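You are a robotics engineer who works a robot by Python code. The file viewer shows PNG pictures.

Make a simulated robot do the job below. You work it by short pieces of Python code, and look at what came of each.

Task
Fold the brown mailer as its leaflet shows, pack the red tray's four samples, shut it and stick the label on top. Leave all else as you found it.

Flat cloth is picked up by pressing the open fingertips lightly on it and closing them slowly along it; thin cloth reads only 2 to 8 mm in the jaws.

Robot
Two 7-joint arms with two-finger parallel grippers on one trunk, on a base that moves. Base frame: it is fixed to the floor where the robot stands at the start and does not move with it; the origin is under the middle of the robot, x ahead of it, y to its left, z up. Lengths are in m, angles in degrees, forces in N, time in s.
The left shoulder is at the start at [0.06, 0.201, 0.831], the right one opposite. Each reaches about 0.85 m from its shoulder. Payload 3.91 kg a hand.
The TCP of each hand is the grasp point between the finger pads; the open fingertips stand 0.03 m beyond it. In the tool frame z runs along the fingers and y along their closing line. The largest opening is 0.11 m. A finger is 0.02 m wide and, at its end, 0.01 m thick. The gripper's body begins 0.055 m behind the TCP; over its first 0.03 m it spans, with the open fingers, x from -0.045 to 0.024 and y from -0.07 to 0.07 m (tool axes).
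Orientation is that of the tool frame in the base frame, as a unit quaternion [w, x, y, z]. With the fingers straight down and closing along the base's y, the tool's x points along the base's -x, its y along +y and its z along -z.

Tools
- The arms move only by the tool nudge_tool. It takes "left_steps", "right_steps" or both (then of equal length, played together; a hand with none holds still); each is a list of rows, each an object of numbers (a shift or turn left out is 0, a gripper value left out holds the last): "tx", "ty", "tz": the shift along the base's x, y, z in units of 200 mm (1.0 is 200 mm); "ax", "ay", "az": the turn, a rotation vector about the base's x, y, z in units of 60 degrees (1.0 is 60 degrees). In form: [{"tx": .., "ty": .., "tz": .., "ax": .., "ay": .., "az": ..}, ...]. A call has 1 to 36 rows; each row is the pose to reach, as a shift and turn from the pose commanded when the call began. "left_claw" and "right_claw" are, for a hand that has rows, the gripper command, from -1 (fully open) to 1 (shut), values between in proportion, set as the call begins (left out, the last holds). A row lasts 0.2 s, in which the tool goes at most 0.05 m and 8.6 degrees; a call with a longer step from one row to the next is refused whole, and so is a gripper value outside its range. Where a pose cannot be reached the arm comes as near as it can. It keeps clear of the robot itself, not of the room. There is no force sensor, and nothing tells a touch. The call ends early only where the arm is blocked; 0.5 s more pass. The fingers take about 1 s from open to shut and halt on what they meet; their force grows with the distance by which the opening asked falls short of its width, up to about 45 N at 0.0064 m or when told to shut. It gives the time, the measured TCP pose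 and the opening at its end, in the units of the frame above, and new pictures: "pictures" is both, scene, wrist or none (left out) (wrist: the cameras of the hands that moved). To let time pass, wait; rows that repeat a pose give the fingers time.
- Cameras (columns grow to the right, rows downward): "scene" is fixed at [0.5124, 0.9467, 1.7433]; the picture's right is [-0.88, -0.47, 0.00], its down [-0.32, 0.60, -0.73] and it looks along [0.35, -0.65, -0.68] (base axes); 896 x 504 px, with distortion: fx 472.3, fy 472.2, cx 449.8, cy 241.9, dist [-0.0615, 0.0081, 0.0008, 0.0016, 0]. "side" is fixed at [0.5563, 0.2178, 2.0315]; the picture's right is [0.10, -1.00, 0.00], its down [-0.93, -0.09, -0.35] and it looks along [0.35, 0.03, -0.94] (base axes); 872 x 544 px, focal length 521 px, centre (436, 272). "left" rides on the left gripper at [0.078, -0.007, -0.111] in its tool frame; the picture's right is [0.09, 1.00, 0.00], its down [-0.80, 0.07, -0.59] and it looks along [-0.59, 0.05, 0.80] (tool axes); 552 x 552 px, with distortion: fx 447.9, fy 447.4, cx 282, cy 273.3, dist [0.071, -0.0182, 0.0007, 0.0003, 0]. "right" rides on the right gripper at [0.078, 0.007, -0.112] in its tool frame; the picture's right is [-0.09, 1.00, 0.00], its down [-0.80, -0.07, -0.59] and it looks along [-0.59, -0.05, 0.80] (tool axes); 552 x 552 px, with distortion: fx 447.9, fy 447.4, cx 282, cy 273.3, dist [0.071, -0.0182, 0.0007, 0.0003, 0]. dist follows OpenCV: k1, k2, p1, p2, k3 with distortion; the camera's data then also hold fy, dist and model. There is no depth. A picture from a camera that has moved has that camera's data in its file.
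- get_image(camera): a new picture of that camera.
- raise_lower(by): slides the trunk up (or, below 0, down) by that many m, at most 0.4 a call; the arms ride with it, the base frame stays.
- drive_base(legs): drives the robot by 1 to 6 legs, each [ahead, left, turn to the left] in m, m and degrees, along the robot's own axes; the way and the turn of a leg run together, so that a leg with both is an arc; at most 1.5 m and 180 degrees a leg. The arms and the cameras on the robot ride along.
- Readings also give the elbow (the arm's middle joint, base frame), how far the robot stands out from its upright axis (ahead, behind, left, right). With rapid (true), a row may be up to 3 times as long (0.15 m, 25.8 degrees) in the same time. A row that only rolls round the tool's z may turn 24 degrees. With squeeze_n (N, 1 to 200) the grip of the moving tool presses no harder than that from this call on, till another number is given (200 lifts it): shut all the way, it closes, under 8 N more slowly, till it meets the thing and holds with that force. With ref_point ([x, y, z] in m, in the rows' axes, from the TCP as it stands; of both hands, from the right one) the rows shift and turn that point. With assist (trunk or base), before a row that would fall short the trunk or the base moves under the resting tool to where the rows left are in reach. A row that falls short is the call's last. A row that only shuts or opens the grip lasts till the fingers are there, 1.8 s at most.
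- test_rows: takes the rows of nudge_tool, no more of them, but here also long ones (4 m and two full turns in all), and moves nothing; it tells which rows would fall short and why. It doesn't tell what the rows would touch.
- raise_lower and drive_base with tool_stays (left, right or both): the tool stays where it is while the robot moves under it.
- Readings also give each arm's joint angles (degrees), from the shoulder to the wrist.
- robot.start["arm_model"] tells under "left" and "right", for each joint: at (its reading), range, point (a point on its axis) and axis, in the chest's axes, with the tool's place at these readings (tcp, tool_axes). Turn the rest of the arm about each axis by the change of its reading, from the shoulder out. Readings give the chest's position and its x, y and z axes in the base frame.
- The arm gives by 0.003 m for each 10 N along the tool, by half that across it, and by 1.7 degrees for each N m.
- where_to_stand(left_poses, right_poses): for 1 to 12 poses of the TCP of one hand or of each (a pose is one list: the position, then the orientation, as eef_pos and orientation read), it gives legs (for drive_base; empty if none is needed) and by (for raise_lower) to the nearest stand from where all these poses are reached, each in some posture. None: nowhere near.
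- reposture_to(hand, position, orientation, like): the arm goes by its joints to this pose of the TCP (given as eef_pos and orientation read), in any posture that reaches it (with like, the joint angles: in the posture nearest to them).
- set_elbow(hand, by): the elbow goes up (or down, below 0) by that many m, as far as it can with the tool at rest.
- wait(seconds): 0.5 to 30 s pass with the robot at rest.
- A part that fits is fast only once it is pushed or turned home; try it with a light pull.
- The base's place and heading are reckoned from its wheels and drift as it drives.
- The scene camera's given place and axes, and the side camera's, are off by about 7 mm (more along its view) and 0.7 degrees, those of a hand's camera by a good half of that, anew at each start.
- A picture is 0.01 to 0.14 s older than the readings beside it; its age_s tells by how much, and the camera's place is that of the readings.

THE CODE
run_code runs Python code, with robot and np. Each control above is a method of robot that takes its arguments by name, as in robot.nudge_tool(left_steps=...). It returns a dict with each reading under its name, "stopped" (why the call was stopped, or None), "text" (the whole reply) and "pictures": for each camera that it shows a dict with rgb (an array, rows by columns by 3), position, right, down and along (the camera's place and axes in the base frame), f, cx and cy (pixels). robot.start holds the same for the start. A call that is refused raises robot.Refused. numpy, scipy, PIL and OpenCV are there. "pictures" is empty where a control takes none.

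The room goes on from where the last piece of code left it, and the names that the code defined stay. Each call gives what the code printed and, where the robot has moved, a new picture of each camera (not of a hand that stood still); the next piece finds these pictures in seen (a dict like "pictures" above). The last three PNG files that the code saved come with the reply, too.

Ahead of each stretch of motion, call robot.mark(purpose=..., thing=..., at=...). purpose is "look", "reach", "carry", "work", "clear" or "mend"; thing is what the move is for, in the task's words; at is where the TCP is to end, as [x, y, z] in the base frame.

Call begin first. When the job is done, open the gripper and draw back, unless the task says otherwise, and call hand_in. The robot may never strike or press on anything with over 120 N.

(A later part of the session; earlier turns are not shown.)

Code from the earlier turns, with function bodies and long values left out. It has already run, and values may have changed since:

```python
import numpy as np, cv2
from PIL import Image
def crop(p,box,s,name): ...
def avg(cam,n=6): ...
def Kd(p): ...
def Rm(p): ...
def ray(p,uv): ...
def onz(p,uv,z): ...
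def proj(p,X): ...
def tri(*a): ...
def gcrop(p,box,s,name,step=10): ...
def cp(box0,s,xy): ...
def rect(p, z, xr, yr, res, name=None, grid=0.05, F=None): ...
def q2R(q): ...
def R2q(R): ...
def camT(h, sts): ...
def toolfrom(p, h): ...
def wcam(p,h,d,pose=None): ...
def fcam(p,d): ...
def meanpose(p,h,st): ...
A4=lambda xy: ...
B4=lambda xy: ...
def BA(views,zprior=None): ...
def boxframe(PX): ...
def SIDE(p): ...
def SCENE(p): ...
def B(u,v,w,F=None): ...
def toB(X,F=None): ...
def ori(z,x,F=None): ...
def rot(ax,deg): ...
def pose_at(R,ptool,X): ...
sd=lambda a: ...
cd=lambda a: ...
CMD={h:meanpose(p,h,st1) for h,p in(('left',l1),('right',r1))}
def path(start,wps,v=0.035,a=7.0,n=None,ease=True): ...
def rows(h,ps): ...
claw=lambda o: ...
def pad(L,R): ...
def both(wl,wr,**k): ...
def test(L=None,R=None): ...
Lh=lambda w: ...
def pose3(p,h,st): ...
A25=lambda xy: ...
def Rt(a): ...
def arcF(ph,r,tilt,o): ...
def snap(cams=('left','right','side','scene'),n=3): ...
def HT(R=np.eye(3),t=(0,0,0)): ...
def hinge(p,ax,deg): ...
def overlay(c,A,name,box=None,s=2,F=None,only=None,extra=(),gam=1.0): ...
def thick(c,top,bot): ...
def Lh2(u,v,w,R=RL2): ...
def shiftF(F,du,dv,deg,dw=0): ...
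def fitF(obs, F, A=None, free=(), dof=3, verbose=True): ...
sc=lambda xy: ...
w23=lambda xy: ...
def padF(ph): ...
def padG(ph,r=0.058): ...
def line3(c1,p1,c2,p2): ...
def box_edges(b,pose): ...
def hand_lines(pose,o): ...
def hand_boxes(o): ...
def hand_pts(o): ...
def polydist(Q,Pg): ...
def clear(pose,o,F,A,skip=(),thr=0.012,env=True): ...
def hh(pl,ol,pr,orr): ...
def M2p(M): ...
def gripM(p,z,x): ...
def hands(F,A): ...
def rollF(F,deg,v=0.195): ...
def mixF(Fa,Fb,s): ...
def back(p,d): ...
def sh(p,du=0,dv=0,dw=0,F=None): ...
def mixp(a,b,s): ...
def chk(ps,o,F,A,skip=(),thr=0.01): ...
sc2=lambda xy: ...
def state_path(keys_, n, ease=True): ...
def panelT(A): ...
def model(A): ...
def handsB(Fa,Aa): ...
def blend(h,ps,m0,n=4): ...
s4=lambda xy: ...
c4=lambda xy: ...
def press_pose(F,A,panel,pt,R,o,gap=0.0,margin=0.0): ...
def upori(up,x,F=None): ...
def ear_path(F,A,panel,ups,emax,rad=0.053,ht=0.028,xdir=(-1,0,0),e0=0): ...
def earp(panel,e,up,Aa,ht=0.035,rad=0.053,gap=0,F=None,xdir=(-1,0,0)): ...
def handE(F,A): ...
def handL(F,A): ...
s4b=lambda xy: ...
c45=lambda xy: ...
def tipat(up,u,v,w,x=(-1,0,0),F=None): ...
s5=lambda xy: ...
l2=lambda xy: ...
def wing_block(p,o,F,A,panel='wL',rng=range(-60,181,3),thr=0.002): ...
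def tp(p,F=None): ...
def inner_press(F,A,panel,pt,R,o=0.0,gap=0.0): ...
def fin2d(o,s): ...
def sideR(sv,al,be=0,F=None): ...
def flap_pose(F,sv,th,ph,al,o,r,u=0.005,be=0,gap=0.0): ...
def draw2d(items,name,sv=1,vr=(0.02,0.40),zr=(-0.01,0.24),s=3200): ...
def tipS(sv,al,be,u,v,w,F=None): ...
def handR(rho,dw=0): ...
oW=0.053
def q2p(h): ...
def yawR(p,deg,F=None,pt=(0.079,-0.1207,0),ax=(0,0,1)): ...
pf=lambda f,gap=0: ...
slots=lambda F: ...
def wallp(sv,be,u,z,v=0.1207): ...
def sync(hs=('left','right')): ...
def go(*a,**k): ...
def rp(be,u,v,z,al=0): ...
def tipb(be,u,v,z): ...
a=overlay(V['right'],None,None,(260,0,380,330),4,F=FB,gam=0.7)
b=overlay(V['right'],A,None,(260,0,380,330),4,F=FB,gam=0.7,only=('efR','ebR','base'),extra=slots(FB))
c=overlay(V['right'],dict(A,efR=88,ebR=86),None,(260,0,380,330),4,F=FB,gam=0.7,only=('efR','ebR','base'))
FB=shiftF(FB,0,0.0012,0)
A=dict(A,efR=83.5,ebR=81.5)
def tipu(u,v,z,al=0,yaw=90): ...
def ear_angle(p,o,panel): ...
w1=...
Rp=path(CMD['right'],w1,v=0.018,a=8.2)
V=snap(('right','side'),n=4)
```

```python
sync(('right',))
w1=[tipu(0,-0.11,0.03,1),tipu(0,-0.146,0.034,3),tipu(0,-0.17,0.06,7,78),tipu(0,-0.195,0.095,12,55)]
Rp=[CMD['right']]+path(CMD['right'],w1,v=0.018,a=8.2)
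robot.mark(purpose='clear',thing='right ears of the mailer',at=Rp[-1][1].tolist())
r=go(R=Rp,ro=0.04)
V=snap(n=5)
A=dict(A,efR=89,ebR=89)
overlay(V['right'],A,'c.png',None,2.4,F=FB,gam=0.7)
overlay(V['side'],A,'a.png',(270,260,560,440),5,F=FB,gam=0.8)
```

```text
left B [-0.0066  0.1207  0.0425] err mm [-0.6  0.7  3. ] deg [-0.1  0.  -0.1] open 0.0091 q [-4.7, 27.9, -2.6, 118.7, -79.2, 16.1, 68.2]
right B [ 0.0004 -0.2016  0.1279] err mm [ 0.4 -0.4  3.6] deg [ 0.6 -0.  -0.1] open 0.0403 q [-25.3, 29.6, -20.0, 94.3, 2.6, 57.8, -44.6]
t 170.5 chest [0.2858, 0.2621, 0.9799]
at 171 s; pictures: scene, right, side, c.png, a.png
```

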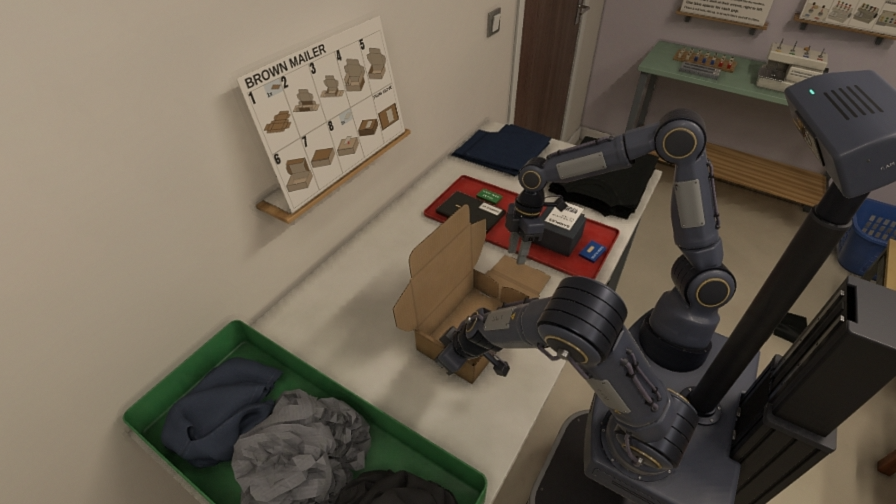

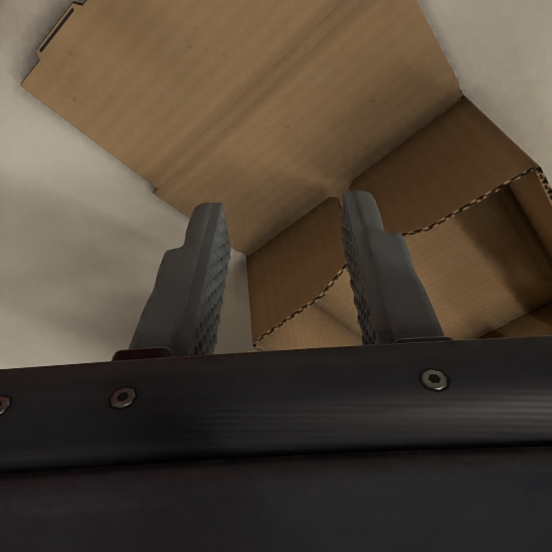

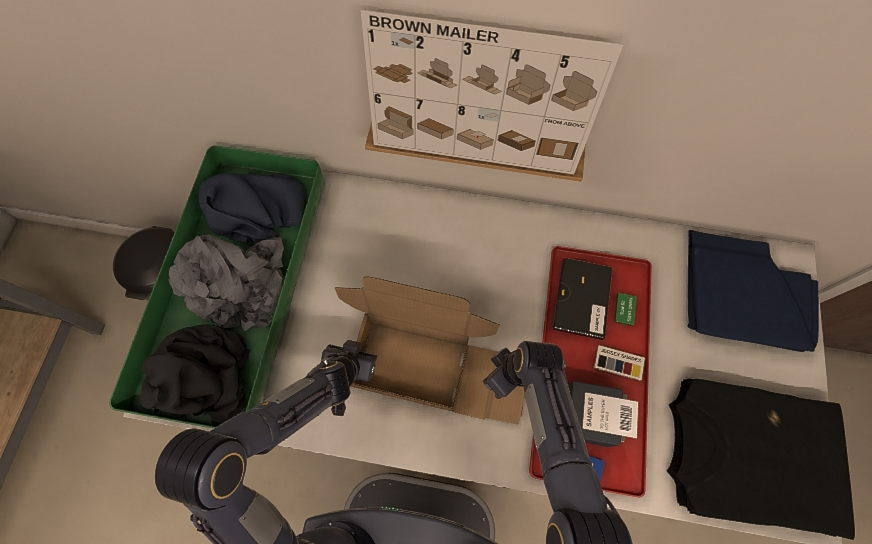

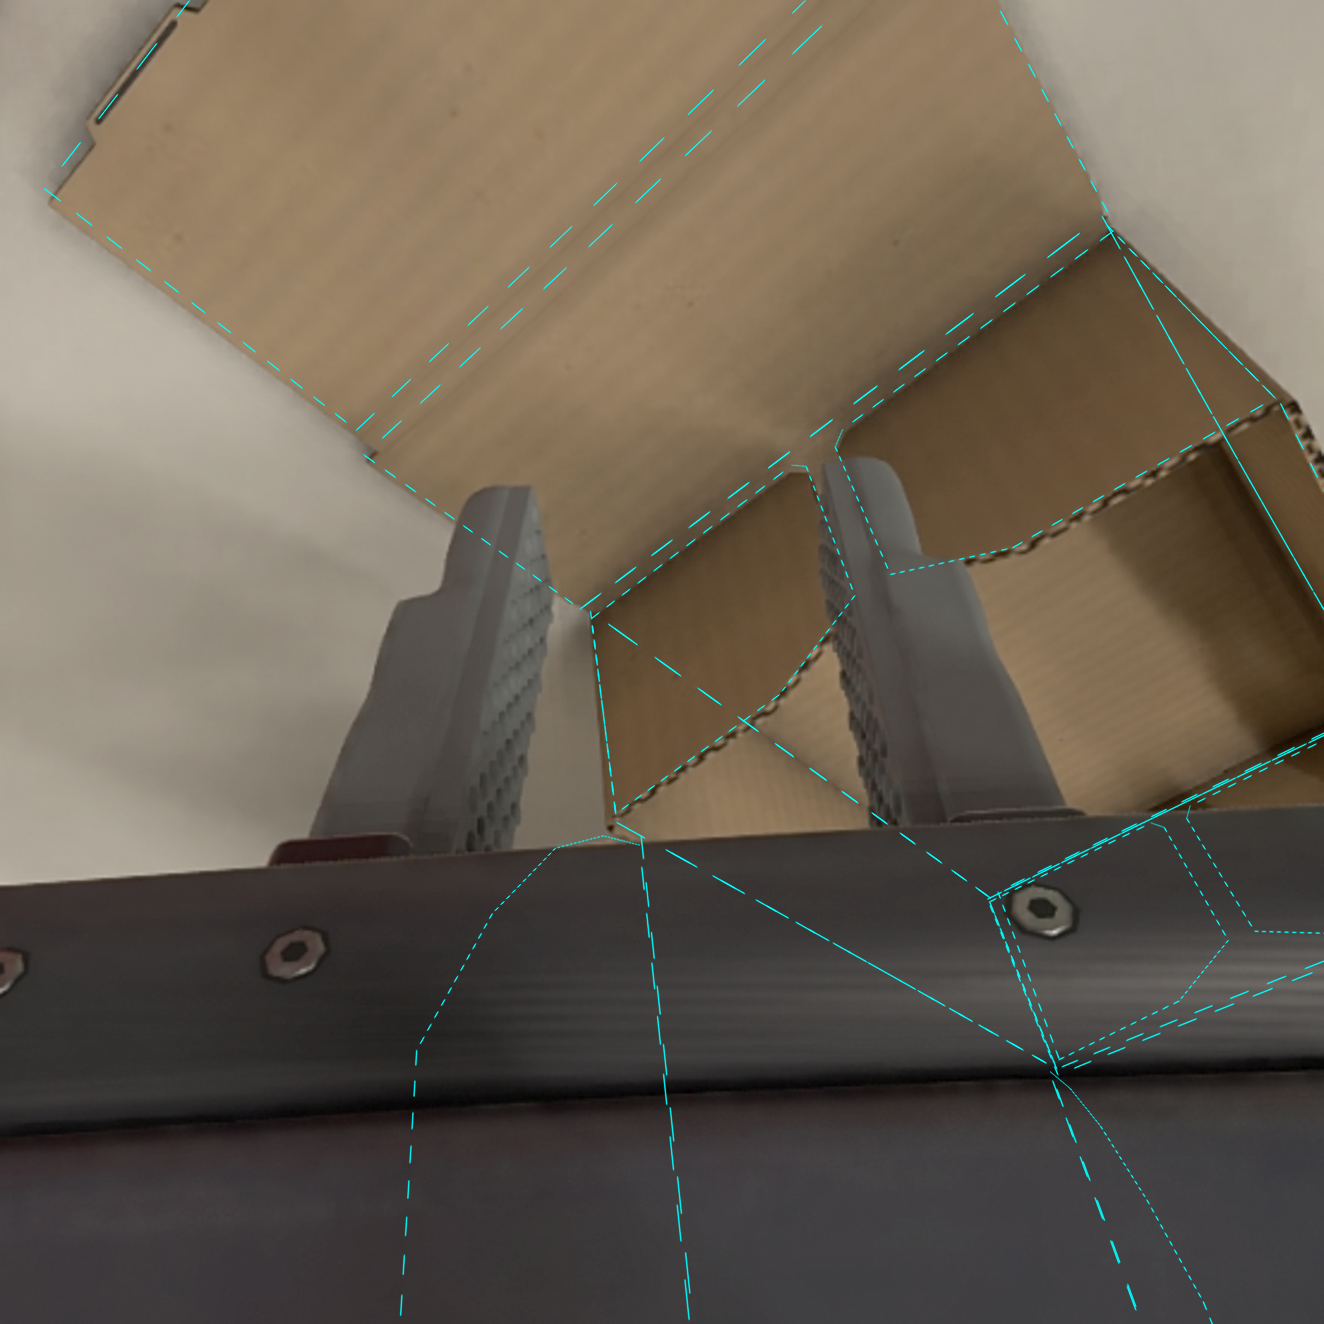

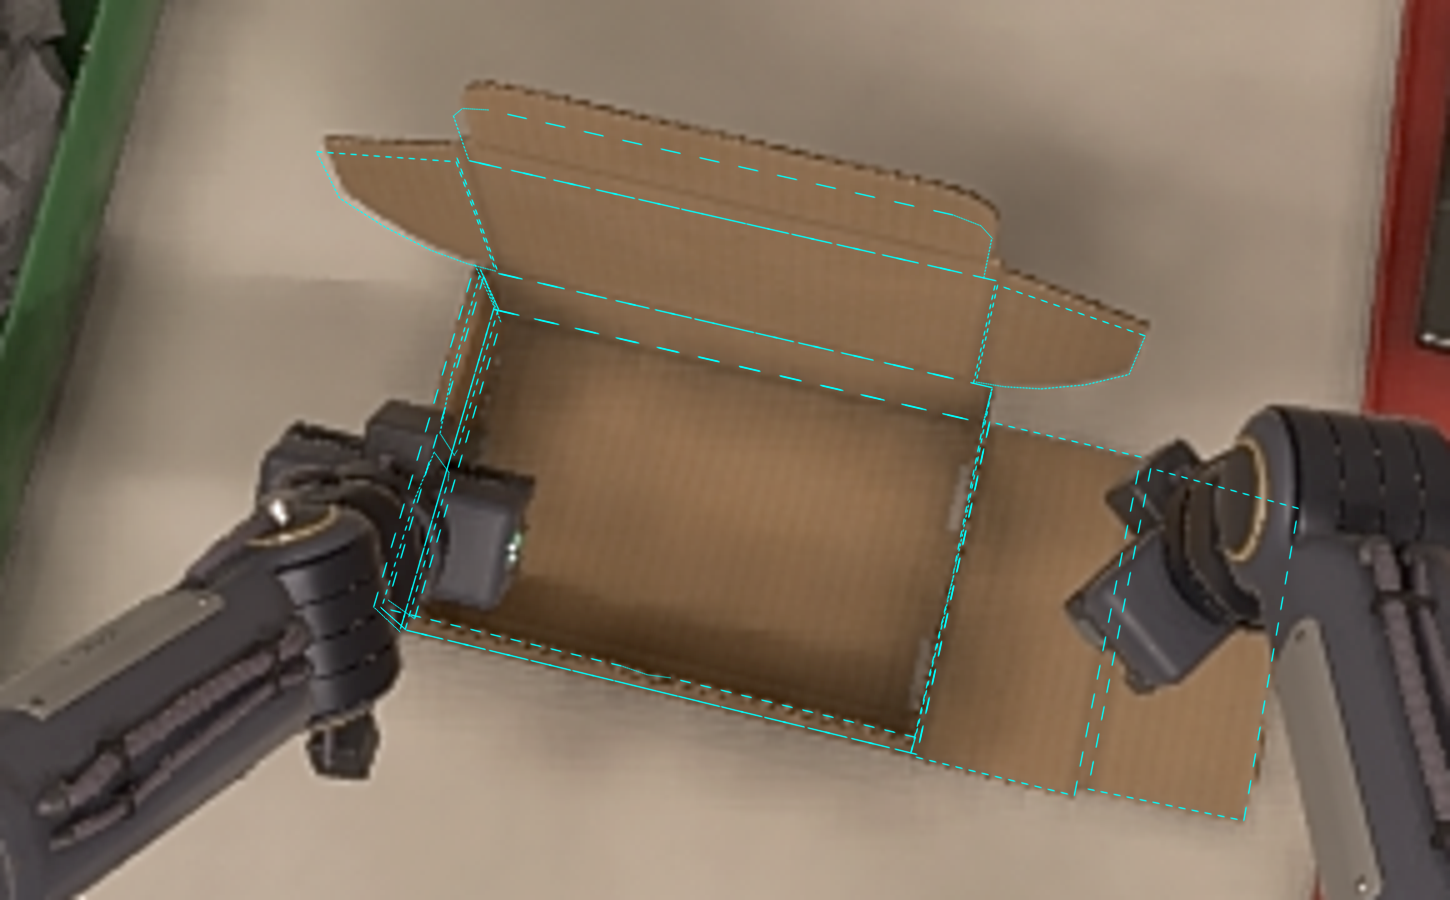

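```python
A=dict(A,l=-5)
FA=FB.copy(); pL0=CMD['left']
def handLL(rho,dw=0): return sh(M2p(rollF(FA,rho,0.125)@np.linalg.inv(FA)@HT(*pL0)),dw=dw)
wr=[tipu(0.002,-0.255,0.122,22,28),tipS(-1,31,5,0.005,0.298,0.118),tipS(-1,32,5,0.005,0.268,0.064)]
Rp=path(CMD['right'],wr,v=0.022,a=7.5); n=len(Rp)
rh=np.interp(np.arange(1,n+1),[1,2,3,n-5,n-4,n],[0,0.5,2.5,15,16.5,16.5])
Lp=[handLL(x) for x in rh]; test(Lp,Rp)
for p,x in zip(Rp,rh):
    c=clear(p,0.0,rollF(FB,x,0.125),A,thr=0.02)
    if c: print(round(x,1),tp(p),c)
print(clear(Lp[-1],0.01,None,None,thr=0.03))
robot.mark(purpose='reach',thing='right side flap of the mailer',at=Rp[-1][1].tolist())
r=go(Lp,Rp,ro=0)
V=snap(n=4)
F=rollF(FB,15,0.125)
overlay(V['side'],A,'a.png',(270,260,560,440),5,F=F,gam=0.8)
overlay(V['scene'],A,'b.png',(370,190,570,450),4.5,F=F,gam=0.8)
overlay(V['right'],A,'c.png',None,2,F=F,gam=0.8)
```

```text
13 rows: every row is in reach
16.5 [ 0.005  -0.2744  0.0729] {'finp/iR': 18}
16.5 [ 0.005 -0.268  0.064] {'finp/iR': 17}
{'tipp/table': 7, 'finp/table': 28, 'tipm/table': 13}
left B [-0.0052  0.1309  0.0402] err mm [ 0.8 -1.3  1. ] deg [ 0.4  0.2 -0.2] open 0.0091 q [28.3, 28.7, 25.1, 117.1, -52.0, 11.6, 35.6]
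right B [ 0.003  -0.2845  0.0915] err mm [ 0.6 -0.7  2.2] deg [ 0.2 -0.  -0.1] open 0.0 q [-8.2, 27.7, -25.9, 100.5, 31.1, 54.3, -29.4]
t 173.5 chest [0.2848, 0.2609, 0.9813]
at 174 s; pictures: scene, right, left, side, a.png, b.png, c.png
```

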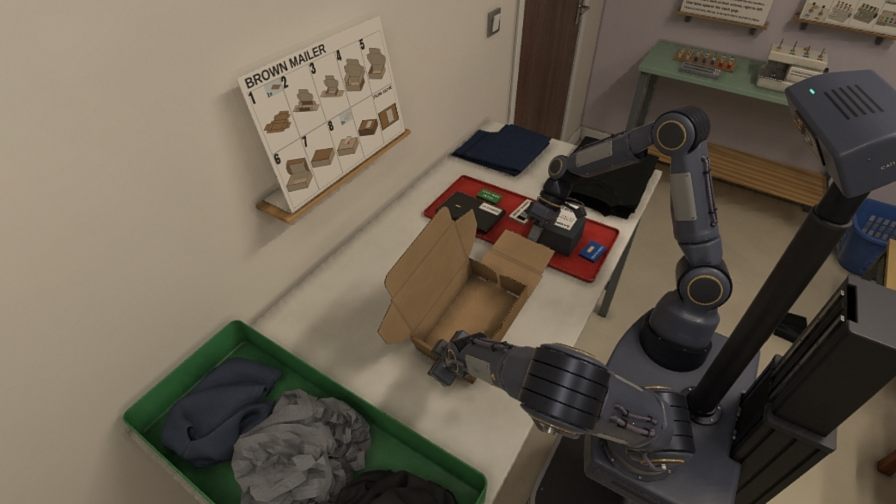

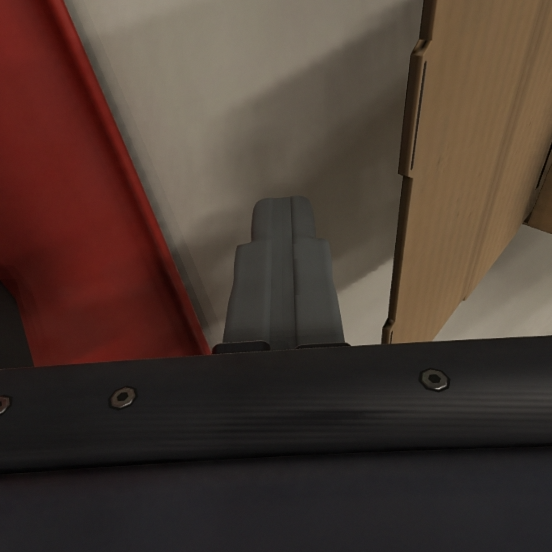

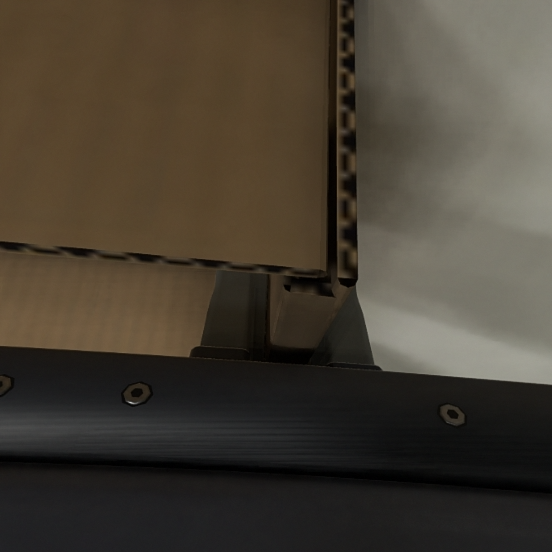

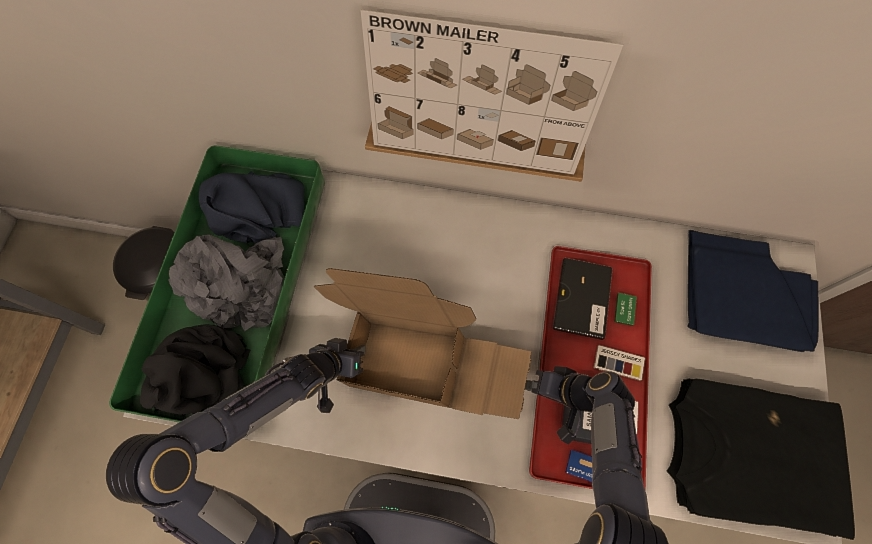

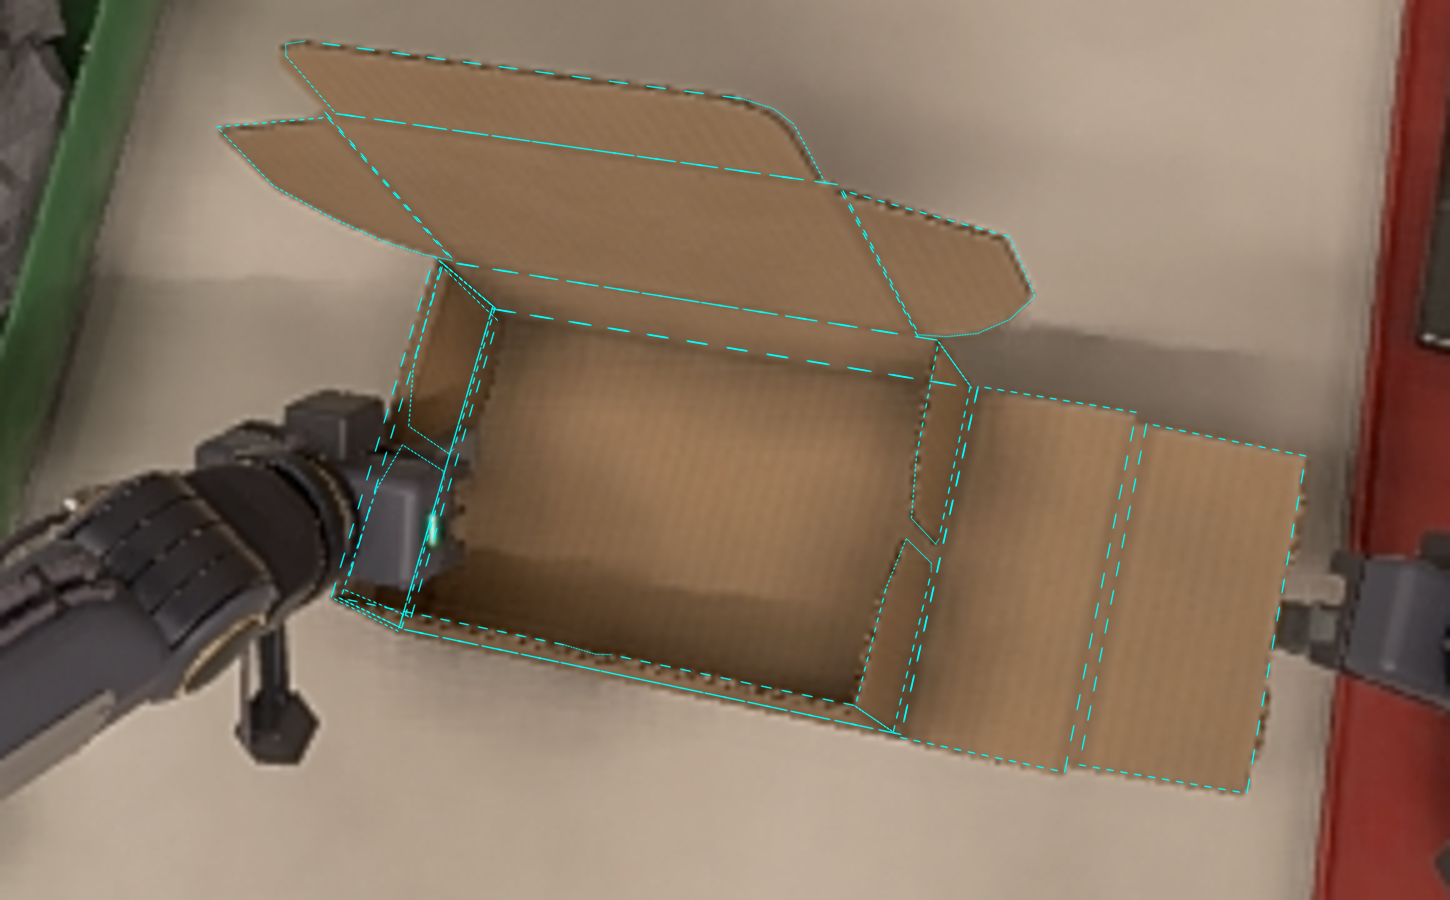

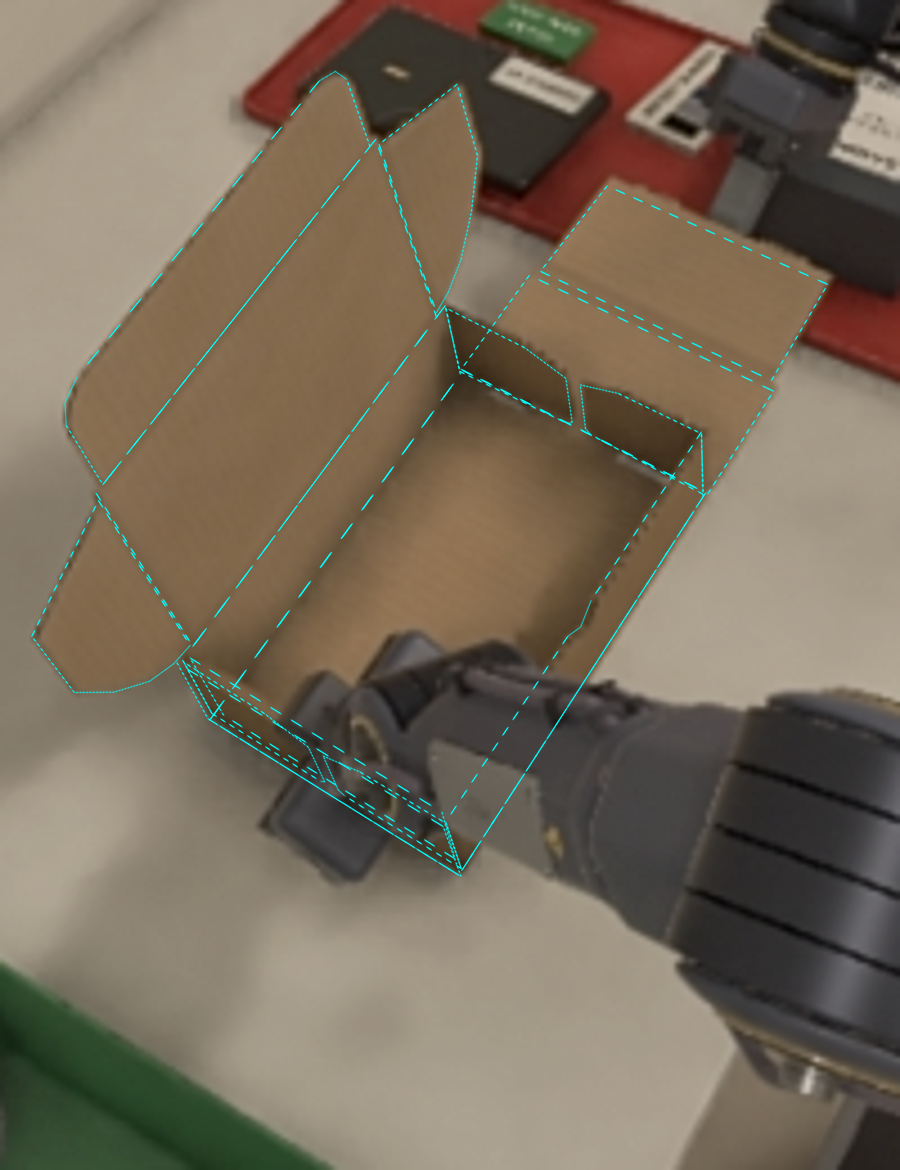

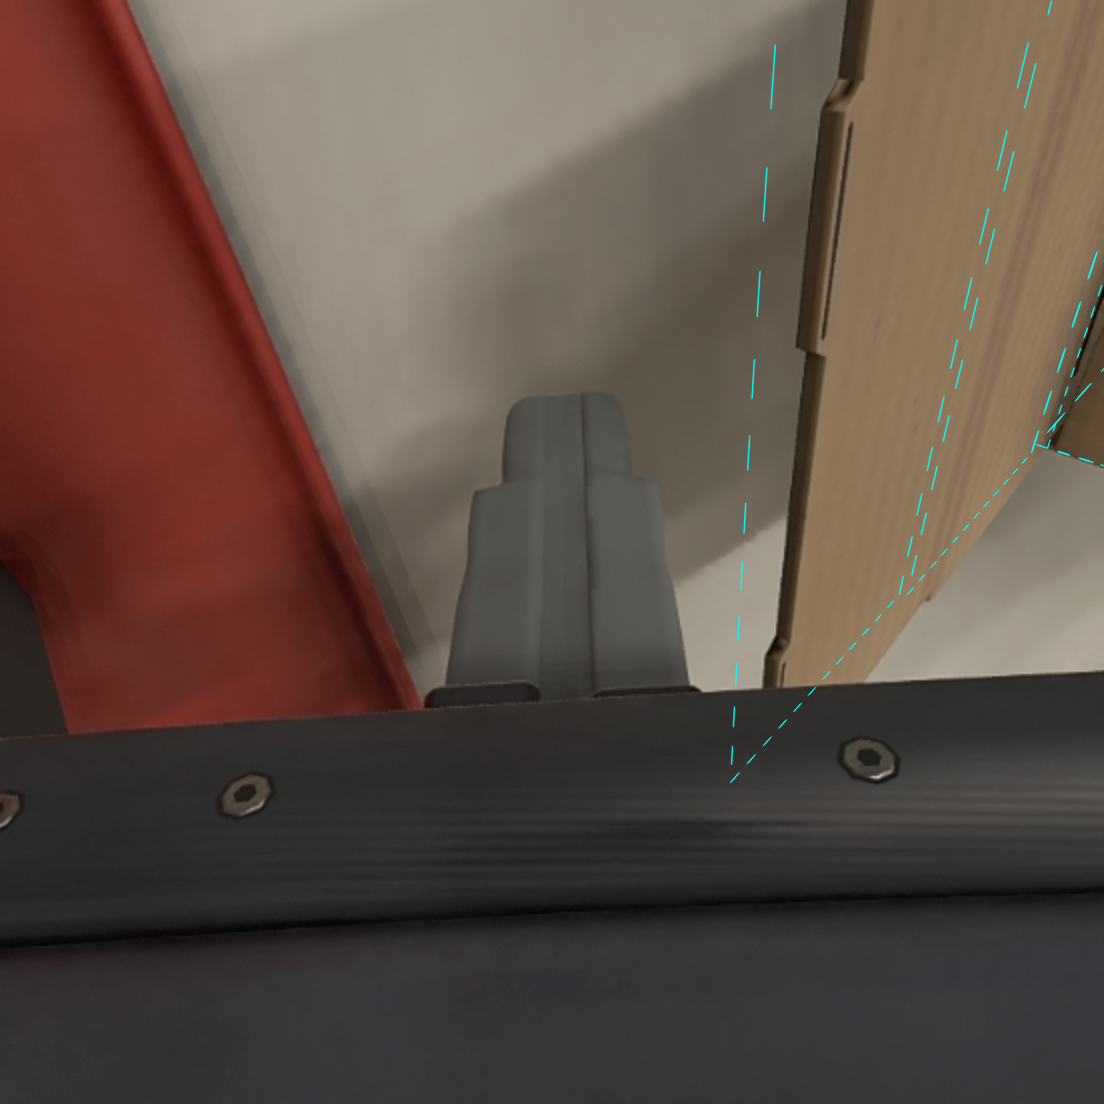

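```python
ks=[(15,4,32,0.05),(11,17,31,0.045),(5,34,30,0.04),(0,48,30,0.036)]
Lp=[];Rp=[]
for s_ in(0.0,0.1,0.24,0.4,0.56,0.72,0.86,0.96,1.0):
    rho,th,al,rr=[np.interp(s_,[0,.27,.67,1],[k[i] for k in ks]) for i in range(4)]
    Rp.append(sh(flap_pose(rollF(FB,rho,0.125),-1,th,0,al,0,rr,be=5*(1-s_),gap=0.004*(1-s_)),dw=-0.002)); Lp.append(handLL(16.5-18*s_,-0.0005*s_))
Rp[0]=mixp(CMD['right'],Rp[1],0.5)
robot.mark(purpose='work',thing='right side flap of the mailer, raised and folded over the ears',at=Rp[-1][1].tolist())
r=go(Lp,Rp)
V=snap(('right','side'),n=3)
overlay(V['right'],dict(A,sR=48),'b.png',None,1.6,F=FB,gam=0.8)
overlay(V['side'],dict(A,sR=48),'a.png',(270,260,560,440),4,F=FB,gam=0.8)
```

```text
left B [-0.0061  0.1208  0.0415] err mm [-0.1  1.9  2.7] deg [-0.7  0.1  0.1] open 0.0091 q [-10.6, 28.4, -9.2, 118.9, -78.3, 14.0, 68.8]
right B [ 0.0048 -0.2347  0.0949] err mm [-0.2 -0.8  1.6] deg [-0.1 -0.3 -0.6] open 0.0 q [-15.2, 31.1, -25.3, 97.7, 27.8, 55.7, -19.4]
t 175.7 chest [0.2847, 0.2606, 0.9813]
at 176 s; pictures: scene, right, left, side, b.png, a.png
```

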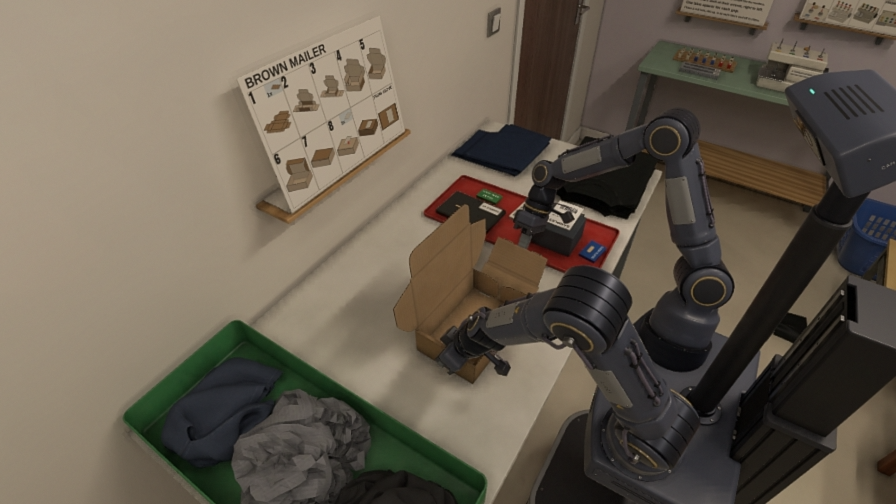

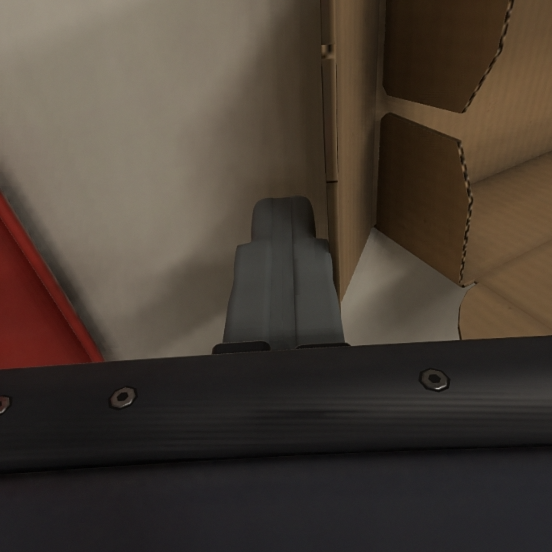

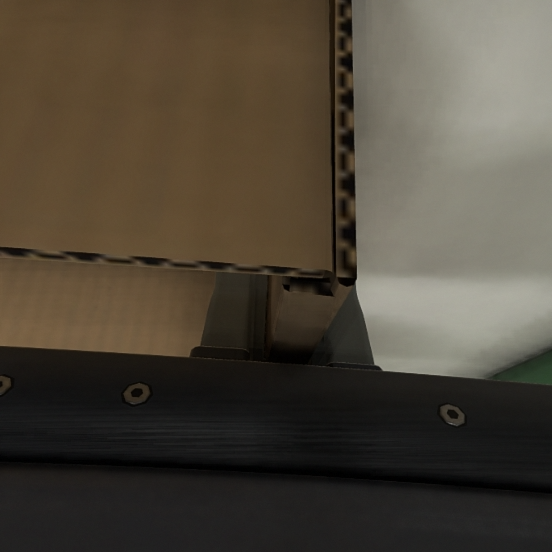

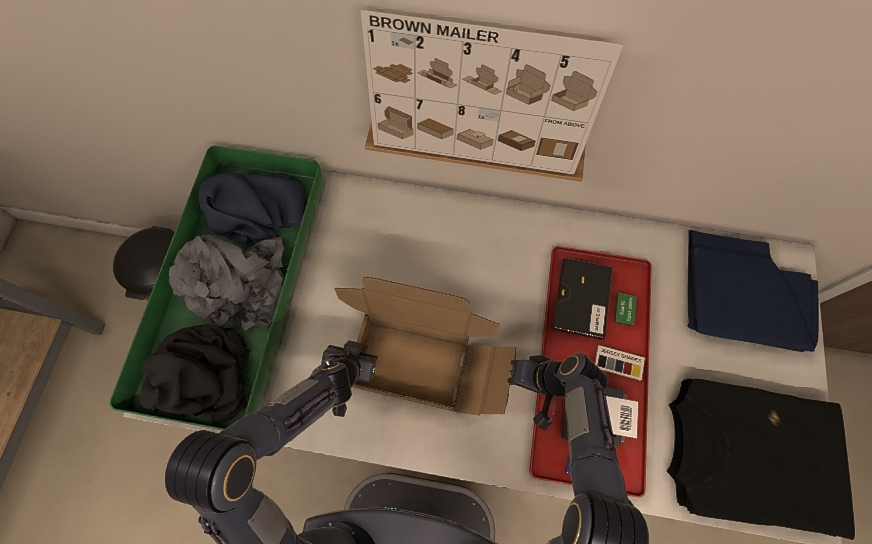

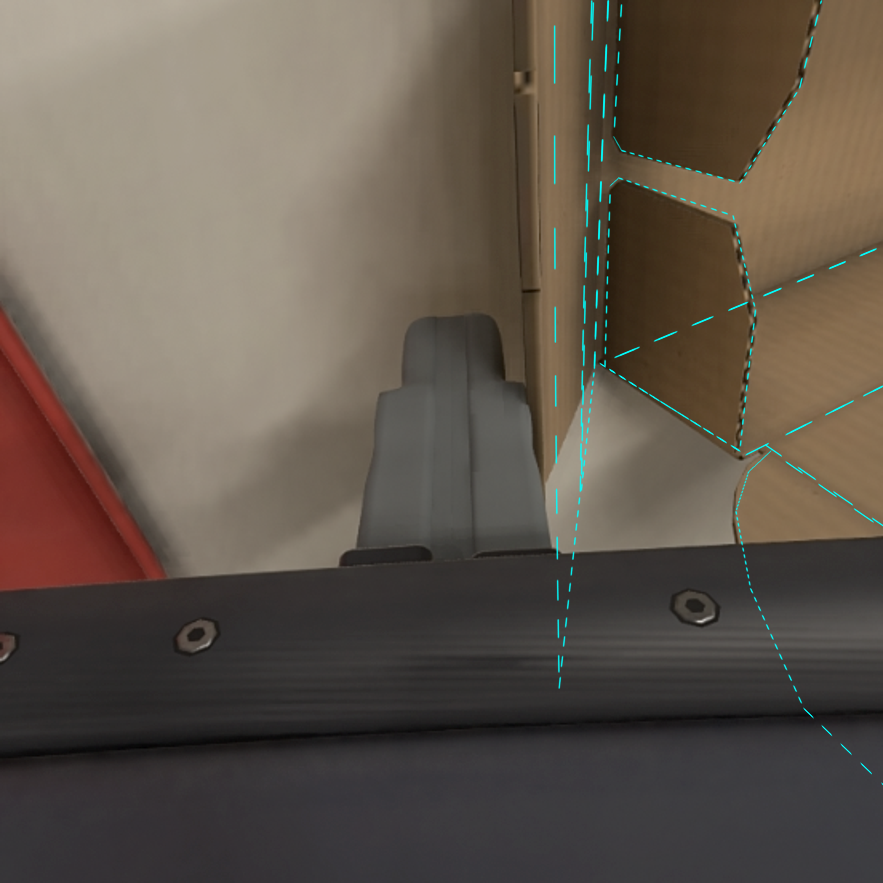

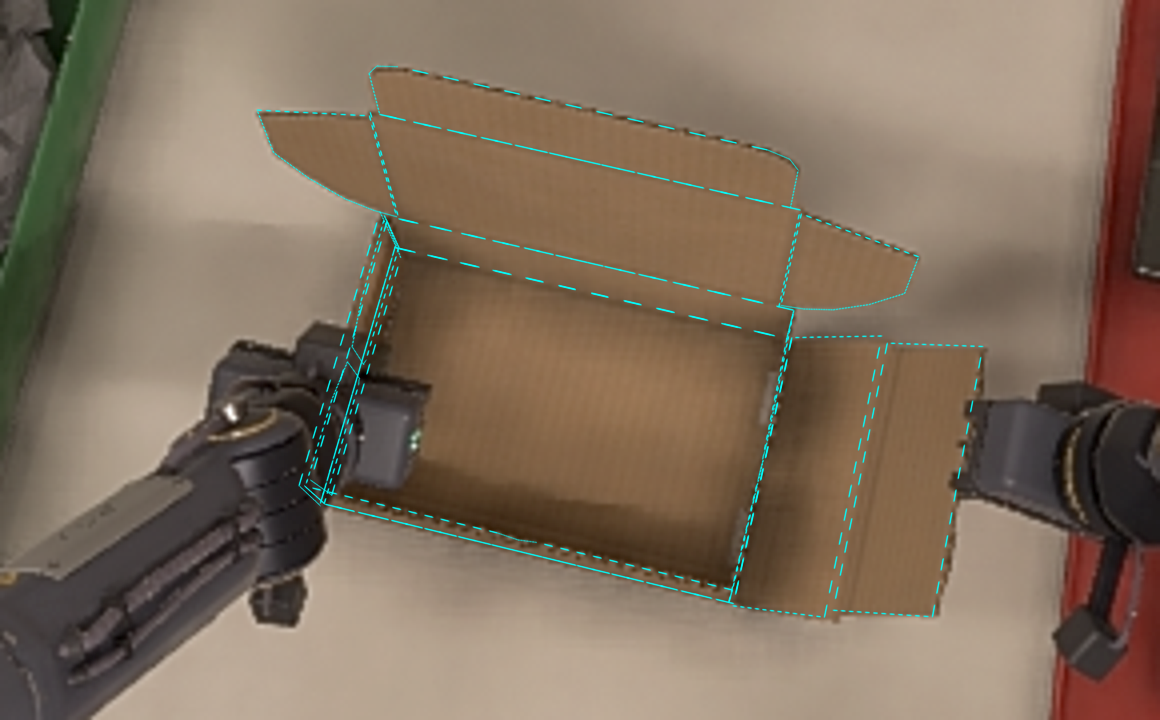

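```python
ks=[(61,0,30,0.034),(68,2,30,0.034),(78,6,30,0.033),(88,15,30,0.032),(90,35,30,0.033),(90,55,29,0.035),(90,73,28,0.037),(90,90,25,0.039),(90,104,21,0.042),(90,115,17,0.045)]
wr=[sh(flap_pose(FB,-1,th,ph,al,oW,rr,u=0.008),dw=-0.0015) for th,ph,al,rr in ks]
Rp=path(CMD['right'],wr,v=0.012,a=4.5); test(R=Rp)
robot.mark(purpose='work',thing='right side wall of the mailer, folded over the ears',at=Rp[-1][1].tolist())
r=go(R=Rp,ro=oW)
V=snap(('right','side'),n=3)
overlay(V['right'],dict(A,sR=90,iR=115),'b.png',None,1.8,F=FB,gam=0.8)
overlay(V['side'],dict(A,sR=90,iR=115),'a.png',(270,260,560,440),4,F=FB,gam=0.8)
```

```text
15 rows: every row is in reach
left B [-0.0069  0.1225  0.0412] err mm [-0.9  3.6  2.4] deg [-0.7 -0.4  0.2] open 0.0091 q [-11.5, 28.5, -10.2, 119.1, -80.6, 13.6, 71.3]
right B [ 0.0073 -0.1113  0.0835] err mm [-0.7  1.9  2.8] deg [ 0.4 -0.2 -0.3] open 0.0528 q [-36.3, 41.9, -28.4, 92.4, 20.3, 50.5, 4.8]
t 178.9 chest [0.2846, 0.2613, 0.9817]
at 179 s; pictures: scene, right, side, b.png, a.png
```

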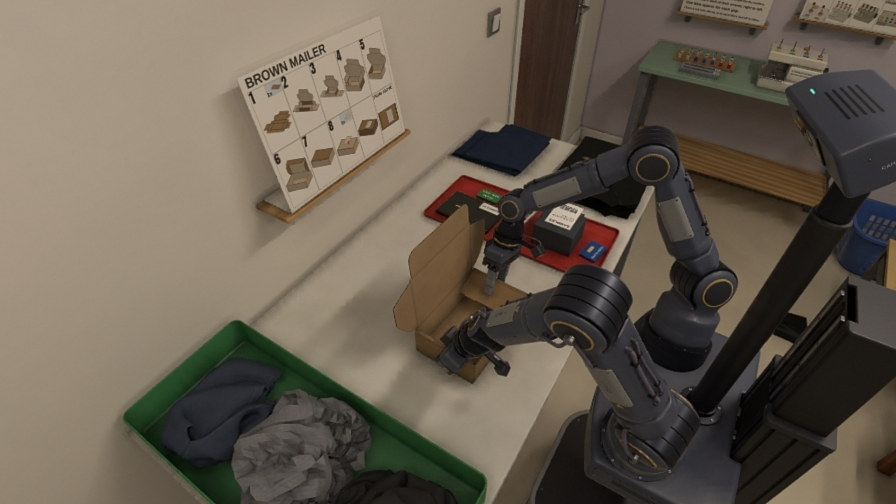

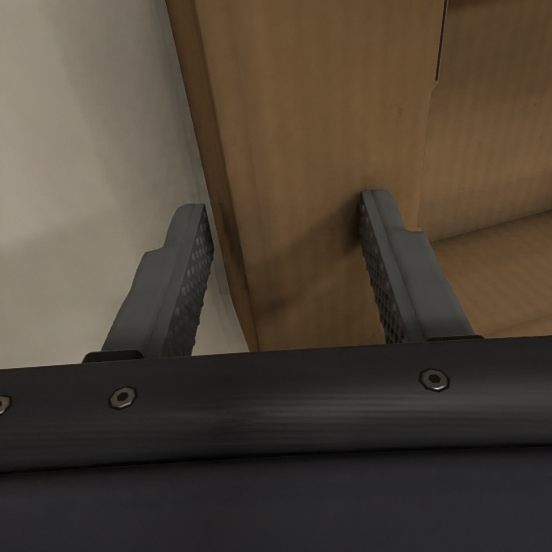

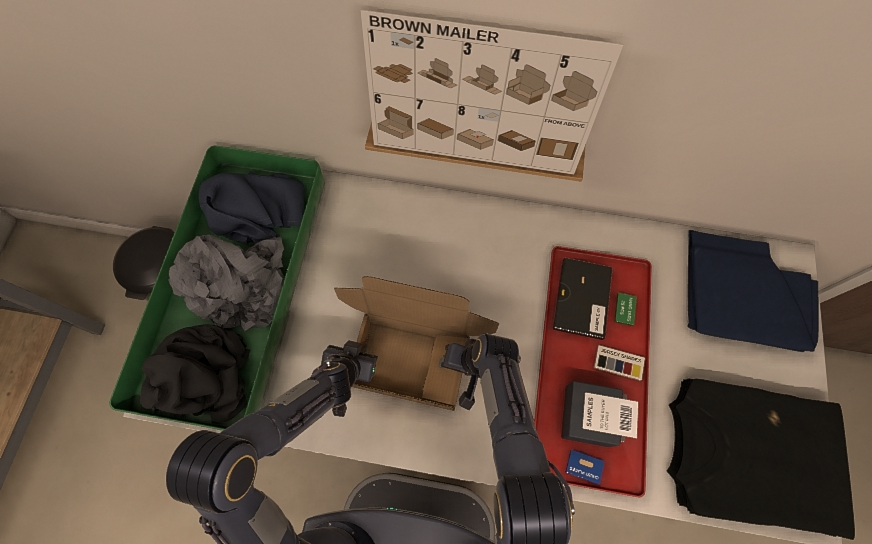

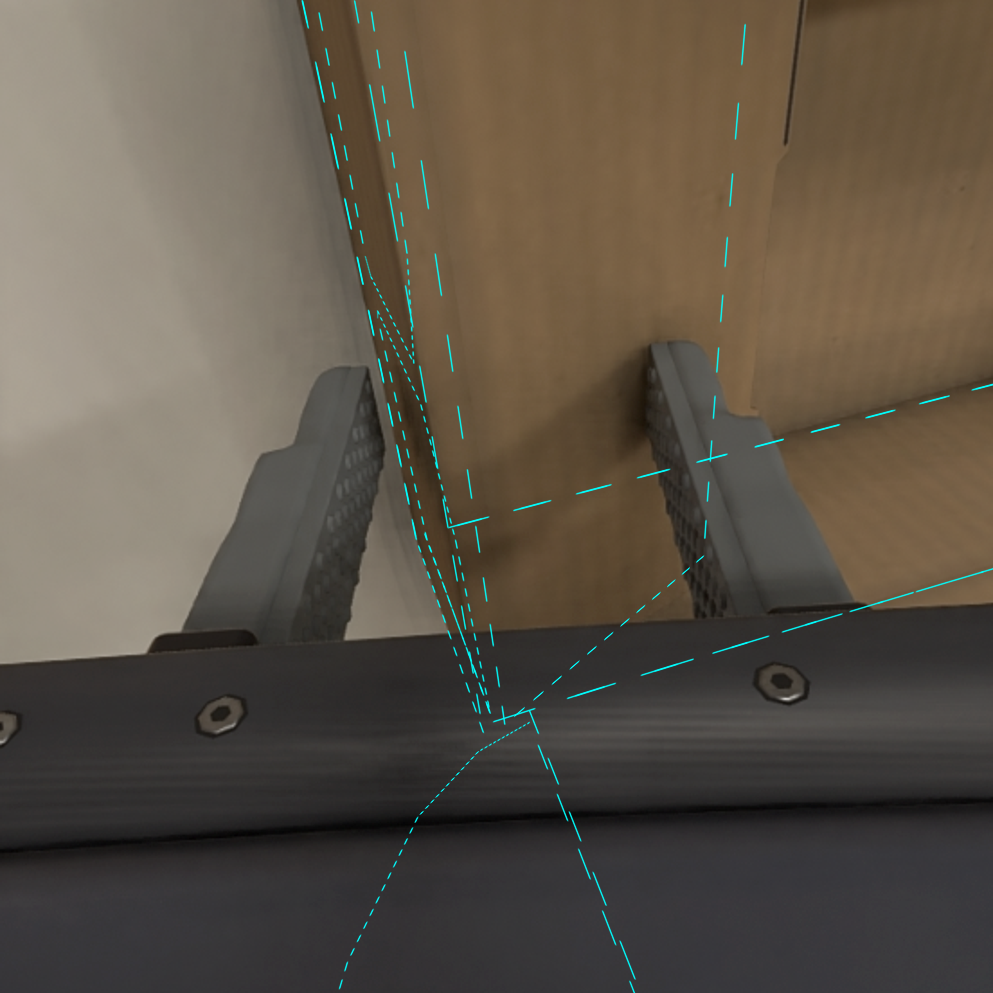

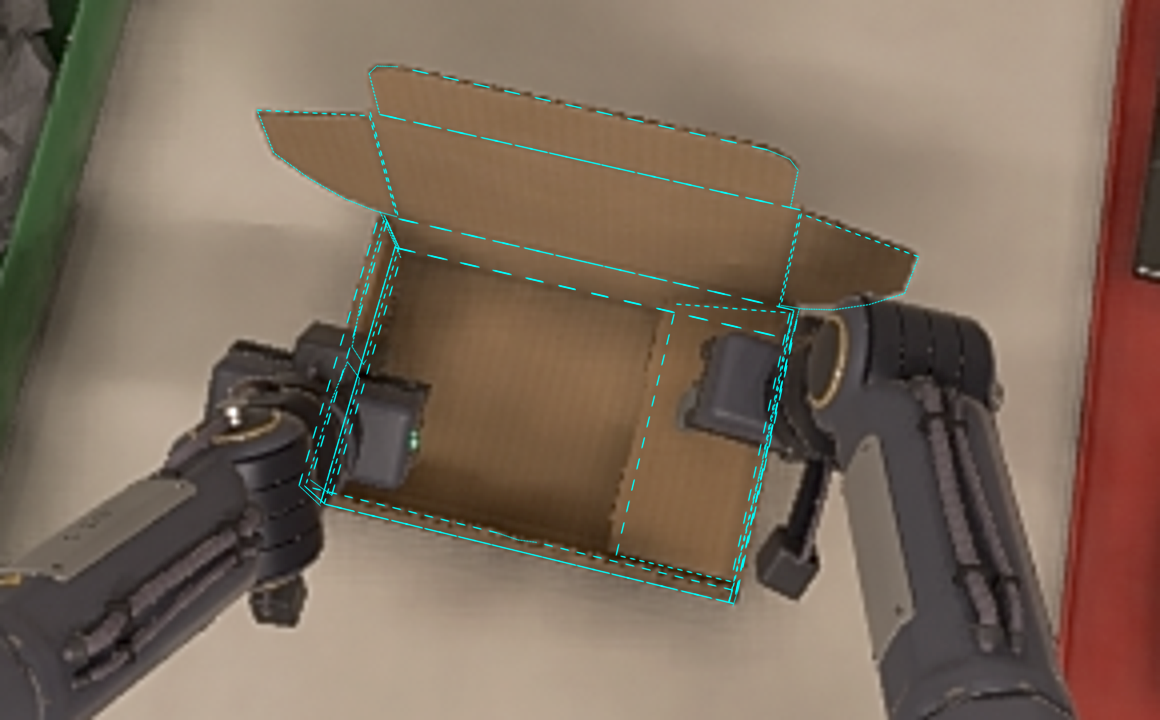

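```python
Rp=[tipS(-1,al,be,0.008,v,z) for al,be,v,z in((14,3,0.1105,0.047),(11,9,0.1125,0.042),(8,15,0.1135,0.037),(5.5,21,0.114,0.033),(4,25,0.114,0.031))]
r=go(R=Rp,ro=0.034)
Rp=[tipS(-1,3,27,0.008,0.1165,0.028),tipS(-1,1.5,29,0.008,0.119,0.025),wallp(-1,30,0.008,0.022,0.1203),wallp(-1,30,0.008,0.021,0.1207)]
r=go(R=Rp,ro=0,sq=14)
V=snap(('right','side'),n=8)
overlay(V['right'],dict(A,sR=90,iR=180),'b.png',(130,0,430,380),3.2,F=FB,gam=0.55,only=('iR','sR'),extra=slots(FB))
overlay(V['side'],dict(A,sR=90,iR=180),'a.png',(270,260,560,440),4,F=FB,gam=0.8)
```

```text
left B [-0.0066  0.1197  0.0413] err mm [-0.6  0.8  2.5] deg [-0.7 -0.4  0.1] open 0.0091 q [-11.7, 28.6, -10.3, 119.1, -81.1, 13.5, 72.0]
right B [-0.0043 -0.1158  0.0602] err mm [0.4 0.1 2.1] deg [ 0.6 -0.5 -0.2] open 0.0341 q [-59.9, 45.4, -44.1, 111.0, 10.4, 17.0, 20.5]
t 180.5 chest [0.2846, 0.2612, 0.9816]
left B [-0.0056  0.1171  0.0422] err mm [ 0.4 -1.8  3.4] deg [-0.8 -0.2  0.1] open 0.0092 q [-11.5, 28.8, -9.7, 118.9, -79.7, 13.9, 70.8]
right B [-0.0055 -0.1157  0.0536] err mm [1.5 5.  6.6] deg [ 1.3 -0.8  0.5] open 0.0246 q [-64.9, 49.7, -48.0, 113.9, 10.0, 10.5, 22.9]
t 181.9 chest [0.2854, 0.2619, 0.9812]
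at 182 s; pictures: scene, right, left, side, b.png, a.png
```

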